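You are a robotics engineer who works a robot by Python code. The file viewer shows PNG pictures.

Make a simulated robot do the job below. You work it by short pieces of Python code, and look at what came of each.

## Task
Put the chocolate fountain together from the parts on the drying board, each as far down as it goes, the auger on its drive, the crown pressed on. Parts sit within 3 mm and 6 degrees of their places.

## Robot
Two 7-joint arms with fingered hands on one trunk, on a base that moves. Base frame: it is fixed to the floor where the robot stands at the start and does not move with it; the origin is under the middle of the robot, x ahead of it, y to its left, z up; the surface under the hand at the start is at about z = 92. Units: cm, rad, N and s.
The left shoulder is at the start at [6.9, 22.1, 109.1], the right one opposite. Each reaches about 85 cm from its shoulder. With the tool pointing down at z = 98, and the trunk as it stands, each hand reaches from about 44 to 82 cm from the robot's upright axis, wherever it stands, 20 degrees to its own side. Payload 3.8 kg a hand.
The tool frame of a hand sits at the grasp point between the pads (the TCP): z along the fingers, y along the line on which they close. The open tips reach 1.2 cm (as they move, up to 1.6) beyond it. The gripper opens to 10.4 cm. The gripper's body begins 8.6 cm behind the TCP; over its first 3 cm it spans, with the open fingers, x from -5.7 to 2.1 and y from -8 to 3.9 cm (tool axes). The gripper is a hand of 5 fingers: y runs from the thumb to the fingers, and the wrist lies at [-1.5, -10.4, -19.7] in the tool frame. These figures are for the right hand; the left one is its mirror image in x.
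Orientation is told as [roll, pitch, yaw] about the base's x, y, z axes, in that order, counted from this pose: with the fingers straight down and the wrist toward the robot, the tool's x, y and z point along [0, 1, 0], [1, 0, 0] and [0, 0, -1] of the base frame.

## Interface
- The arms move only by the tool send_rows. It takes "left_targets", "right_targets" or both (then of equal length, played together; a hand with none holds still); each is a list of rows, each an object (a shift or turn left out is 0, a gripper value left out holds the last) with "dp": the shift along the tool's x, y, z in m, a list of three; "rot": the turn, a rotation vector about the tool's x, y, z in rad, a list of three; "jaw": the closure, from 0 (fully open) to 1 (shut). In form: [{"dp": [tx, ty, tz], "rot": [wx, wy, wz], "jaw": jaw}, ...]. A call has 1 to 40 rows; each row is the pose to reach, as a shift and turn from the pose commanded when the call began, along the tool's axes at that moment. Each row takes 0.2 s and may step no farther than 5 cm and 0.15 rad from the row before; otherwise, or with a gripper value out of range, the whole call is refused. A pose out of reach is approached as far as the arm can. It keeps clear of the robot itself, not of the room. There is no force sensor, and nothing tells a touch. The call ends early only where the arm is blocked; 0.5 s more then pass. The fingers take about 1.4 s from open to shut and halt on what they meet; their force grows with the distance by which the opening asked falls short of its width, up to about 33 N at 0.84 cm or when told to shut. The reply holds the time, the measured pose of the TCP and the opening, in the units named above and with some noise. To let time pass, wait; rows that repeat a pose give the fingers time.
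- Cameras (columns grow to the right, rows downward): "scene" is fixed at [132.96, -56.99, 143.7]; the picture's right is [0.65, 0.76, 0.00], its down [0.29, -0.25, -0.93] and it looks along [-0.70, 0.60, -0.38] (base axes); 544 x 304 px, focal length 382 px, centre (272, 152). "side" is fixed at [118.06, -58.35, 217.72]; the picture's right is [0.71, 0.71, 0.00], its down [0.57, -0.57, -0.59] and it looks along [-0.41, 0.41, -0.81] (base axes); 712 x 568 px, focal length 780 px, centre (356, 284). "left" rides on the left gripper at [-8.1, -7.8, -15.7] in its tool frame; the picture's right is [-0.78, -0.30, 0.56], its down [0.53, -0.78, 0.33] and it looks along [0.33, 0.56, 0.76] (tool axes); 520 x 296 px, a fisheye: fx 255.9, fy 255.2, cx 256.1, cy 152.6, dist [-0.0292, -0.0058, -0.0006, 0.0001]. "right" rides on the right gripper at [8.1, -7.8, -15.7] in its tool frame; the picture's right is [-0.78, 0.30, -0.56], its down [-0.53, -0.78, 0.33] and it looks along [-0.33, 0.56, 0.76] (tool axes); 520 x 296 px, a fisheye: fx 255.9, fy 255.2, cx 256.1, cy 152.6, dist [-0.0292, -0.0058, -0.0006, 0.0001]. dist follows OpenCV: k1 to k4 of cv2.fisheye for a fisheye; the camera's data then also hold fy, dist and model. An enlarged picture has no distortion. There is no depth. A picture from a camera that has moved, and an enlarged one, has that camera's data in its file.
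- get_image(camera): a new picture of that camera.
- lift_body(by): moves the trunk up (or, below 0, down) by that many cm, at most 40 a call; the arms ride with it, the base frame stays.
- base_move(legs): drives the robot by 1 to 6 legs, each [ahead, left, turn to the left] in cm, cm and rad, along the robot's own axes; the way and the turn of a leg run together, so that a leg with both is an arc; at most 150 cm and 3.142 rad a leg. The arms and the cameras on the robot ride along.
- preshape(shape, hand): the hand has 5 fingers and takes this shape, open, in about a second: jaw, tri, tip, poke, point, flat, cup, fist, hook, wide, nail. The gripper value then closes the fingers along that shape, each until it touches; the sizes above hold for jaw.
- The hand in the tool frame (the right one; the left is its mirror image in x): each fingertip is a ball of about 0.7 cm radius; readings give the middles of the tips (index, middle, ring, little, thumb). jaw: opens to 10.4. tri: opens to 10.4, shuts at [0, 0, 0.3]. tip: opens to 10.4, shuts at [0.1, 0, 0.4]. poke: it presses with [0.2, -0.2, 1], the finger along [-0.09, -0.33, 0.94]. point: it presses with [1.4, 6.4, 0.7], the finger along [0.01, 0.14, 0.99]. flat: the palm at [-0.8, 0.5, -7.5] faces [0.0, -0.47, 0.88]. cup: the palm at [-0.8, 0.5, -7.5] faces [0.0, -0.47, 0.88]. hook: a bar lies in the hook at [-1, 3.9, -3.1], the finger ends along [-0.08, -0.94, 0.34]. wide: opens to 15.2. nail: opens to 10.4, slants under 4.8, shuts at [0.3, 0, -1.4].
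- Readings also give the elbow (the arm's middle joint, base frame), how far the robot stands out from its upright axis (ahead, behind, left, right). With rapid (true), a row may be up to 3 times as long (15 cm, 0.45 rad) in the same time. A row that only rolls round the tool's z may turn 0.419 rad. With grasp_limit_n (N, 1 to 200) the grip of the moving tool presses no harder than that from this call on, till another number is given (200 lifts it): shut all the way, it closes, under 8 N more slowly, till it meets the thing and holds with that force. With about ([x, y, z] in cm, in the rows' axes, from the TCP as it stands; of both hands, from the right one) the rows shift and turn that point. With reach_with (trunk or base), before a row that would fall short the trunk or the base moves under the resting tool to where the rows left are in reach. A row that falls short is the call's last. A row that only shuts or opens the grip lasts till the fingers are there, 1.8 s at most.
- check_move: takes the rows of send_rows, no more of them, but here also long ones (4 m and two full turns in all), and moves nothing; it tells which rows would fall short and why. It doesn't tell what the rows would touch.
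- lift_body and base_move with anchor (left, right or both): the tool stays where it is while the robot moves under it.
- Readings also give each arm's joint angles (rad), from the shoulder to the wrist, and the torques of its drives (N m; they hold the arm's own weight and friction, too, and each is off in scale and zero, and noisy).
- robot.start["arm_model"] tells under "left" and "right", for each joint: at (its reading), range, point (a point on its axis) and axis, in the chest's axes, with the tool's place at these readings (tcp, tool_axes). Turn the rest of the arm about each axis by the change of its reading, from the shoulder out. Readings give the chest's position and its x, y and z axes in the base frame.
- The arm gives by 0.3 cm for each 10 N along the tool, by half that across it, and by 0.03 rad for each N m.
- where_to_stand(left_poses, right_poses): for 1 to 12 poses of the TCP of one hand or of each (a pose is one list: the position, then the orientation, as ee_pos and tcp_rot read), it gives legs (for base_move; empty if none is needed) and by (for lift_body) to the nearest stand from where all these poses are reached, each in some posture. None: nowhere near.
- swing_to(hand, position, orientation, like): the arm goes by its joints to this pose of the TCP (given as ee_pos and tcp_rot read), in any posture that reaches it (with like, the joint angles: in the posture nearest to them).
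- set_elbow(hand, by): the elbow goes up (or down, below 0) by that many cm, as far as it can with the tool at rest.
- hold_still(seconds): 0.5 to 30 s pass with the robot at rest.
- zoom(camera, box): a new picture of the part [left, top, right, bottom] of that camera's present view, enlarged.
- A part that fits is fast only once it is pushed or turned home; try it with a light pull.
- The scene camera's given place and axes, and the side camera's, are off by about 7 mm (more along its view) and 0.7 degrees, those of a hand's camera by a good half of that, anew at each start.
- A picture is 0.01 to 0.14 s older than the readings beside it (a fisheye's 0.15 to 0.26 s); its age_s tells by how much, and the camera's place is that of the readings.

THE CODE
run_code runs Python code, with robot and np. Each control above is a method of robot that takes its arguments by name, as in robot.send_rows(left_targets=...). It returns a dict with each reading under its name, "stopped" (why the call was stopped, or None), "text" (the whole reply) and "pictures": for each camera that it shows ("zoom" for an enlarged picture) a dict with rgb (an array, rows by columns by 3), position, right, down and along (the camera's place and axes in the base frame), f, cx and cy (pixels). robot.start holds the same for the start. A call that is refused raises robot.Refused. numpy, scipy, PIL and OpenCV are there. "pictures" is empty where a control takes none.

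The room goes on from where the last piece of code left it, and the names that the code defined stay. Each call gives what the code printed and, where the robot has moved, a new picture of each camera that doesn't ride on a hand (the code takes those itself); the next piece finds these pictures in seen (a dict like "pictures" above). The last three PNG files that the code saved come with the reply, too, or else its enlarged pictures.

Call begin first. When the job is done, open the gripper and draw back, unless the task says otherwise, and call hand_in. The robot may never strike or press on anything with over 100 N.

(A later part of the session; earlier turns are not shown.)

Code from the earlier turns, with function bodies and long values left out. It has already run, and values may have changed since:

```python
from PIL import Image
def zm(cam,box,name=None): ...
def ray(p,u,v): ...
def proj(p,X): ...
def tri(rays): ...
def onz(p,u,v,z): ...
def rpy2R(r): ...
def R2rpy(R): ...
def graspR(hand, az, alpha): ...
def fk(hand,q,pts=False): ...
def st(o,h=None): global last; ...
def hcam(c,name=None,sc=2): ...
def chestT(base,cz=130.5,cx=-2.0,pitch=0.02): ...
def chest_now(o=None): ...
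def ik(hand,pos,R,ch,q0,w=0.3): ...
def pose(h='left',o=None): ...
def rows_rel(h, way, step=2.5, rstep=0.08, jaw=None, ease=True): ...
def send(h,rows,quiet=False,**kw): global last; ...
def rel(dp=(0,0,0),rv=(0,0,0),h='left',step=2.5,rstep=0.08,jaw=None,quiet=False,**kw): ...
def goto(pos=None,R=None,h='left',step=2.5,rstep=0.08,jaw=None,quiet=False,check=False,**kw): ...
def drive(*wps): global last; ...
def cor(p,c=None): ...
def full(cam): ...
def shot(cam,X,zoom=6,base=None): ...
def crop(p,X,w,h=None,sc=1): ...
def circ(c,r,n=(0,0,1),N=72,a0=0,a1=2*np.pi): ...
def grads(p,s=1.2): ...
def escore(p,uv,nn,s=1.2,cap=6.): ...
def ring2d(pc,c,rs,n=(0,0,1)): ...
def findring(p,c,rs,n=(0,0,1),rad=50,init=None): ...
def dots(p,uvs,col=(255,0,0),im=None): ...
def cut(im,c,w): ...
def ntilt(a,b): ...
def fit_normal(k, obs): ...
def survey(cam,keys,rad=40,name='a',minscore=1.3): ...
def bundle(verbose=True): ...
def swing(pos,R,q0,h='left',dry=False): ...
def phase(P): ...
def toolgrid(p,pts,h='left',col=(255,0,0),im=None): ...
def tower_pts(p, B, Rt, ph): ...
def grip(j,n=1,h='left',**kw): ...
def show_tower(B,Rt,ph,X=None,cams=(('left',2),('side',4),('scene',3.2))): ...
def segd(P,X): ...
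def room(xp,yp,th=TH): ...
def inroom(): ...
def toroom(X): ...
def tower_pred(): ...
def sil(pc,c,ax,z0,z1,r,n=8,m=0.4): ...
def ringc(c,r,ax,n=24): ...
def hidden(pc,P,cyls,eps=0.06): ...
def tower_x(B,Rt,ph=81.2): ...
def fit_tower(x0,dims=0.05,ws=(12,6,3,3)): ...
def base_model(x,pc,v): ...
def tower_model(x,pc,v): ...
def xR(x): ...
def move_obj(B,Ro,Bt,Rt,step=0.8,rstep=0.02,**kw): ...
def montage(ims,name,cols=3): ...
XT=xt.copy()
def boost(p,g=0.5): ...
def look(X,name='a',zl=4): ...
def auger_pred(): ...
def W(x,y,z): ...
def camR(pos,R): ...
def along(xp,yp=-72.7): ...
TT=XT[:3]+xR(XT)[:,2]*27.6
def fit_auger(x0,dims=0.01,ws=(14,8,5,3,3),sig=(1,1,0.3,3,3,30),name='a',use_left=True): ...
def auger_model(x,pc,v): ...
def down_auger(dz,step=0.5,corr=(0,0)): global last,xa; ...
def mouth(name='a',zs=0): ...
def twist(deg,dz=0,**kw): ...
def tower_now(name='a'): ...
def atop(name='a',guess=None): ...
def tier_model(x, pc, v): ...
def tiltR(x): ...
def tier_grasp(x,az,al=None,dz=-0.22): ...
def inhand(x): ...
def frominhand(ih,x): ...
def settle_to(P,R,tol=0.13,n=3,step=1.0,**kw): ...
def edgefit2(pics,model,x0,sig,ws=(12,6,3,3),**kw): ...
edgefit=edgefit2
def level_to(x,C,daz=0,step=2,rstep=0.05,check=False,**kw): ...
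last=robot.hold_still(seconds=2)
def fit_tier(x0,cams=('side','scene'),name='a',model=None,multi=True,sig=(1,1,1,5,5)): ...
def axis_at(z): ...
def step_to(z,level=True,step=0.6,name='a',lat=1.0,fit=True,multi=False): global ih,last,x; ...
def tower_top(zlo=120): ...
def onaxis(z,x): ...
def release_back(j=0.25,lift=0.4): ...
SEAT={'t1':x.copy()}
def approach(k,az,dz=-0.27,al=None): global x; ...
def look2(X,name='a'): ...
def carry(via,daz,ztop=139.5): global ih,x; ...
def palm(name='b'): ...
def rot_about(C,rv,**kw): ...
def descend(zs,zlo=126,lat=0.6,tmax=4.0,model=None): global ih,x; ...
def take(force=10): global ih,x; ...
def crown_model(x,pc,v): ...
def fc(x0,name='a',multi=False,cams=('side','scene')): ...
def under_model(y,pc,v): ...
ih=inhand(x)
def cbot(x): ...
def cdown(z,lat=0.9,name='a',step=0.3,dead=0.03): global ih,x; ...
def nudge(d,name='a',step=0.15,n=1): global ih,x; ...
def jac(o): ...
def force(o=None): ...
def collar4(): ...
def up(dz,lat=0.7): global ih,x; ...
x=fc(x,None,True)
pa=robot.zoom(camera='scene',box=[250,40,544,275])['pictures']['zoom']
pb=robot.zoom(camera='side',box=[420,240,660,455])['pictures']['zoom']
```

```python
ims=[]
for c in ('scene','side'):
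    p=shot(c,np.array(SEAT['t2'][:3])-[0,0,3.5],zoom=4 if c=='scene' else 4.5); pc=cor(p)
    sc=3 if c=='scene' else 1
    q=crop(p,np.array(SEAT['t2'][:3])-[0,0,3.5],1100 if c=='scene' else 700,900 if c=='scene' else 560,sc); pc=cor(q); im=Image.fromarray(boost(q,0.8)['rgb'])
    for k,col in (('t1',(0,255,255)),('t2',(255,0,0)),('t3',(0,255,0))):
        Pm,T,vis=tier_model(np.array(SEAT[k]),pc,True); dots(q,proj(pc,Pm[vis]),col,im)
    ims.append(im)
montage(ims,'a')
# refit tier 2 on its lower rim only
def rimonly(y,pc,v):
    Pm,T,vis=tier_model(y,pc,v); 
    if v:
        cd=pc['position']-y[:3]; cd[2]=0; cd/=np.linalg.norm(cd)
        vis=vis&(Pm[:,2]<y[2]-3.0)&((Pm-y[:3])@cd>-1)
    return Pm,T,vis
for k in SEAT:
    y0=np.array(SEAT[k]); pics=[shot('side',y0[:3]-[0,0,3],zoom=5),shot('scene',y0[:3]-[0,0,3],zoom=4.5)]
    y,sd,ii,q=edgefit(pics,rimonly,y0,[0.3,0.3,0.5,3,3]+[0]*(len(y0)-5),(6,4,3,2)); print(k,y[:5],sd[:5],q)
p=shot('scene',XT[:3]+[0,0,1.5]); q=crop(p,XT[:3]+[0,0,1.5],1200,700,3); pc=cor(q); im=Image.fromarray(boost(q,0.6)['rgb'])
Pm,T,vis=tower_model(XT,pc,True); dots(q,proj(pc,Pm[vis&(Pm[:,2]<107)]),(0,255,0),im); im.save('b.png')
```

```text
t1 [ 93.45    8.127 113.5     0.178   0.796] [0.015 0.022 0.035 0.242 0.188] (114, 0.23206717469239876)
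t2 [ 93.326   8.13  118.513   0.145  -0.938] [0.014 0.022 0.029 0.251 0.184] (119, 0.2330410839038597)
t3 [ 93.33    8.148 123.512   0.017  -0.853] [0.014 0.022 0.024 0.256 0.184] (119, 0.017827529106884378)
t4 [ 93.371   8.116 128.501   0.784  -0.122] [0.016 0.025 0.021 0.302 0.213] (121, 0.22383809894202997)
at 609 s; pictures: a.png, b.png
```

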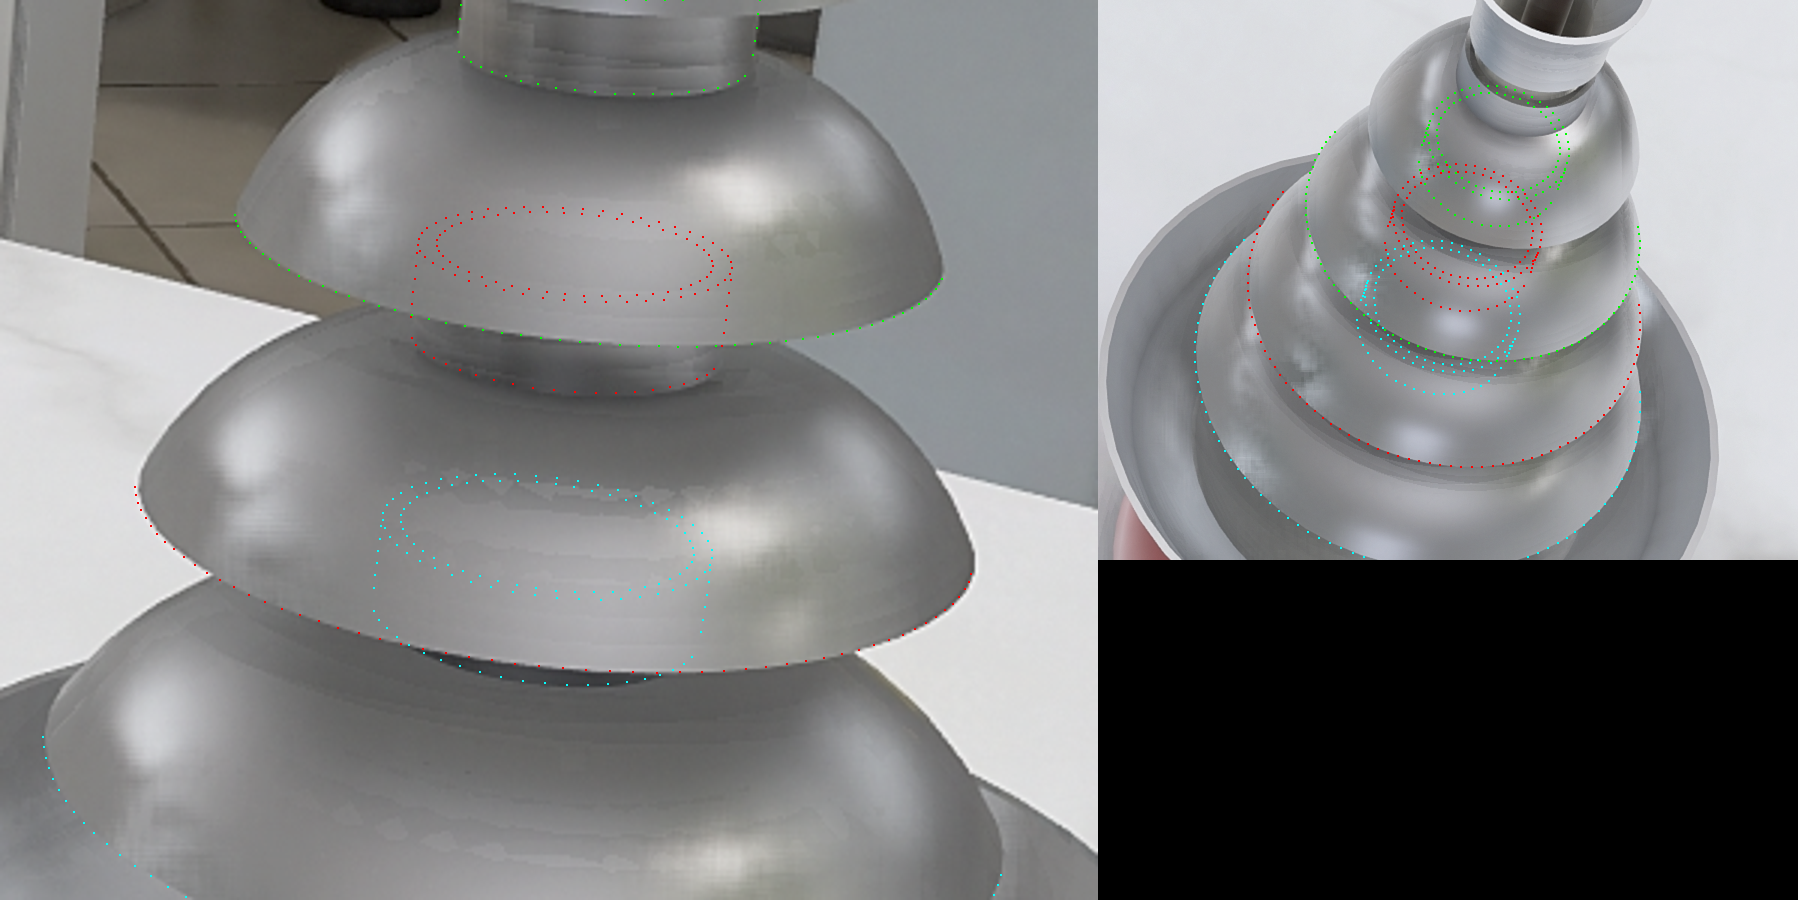

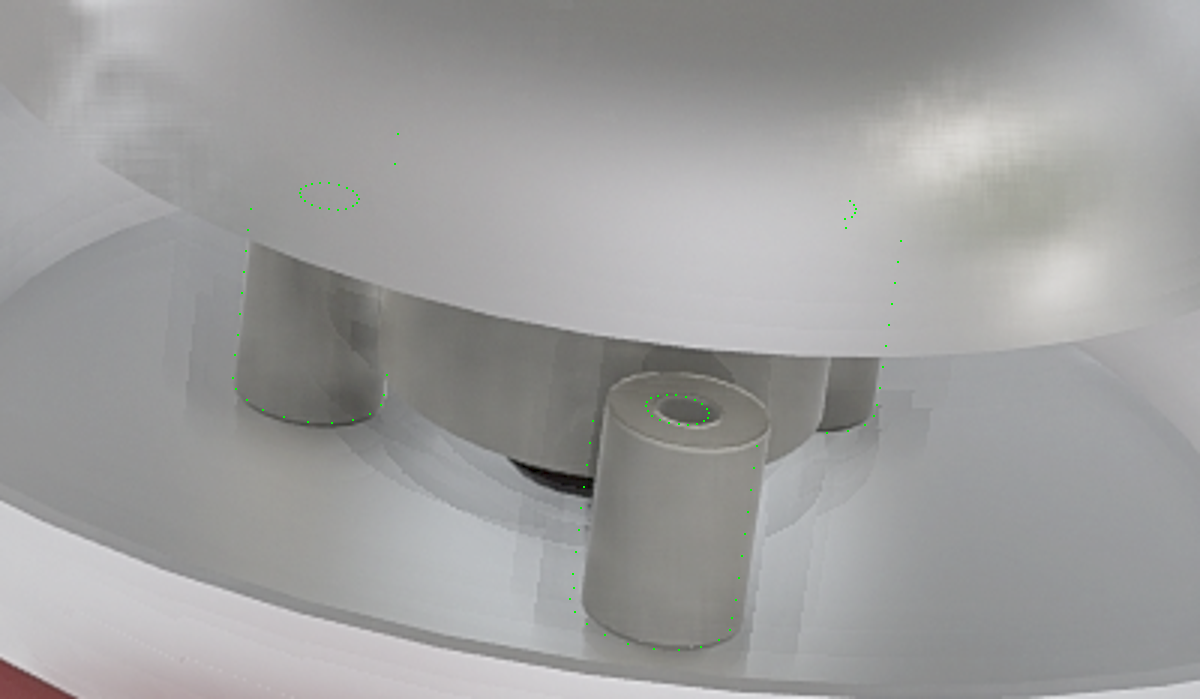

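Request:
hand_in()

```text
Handed in.
```

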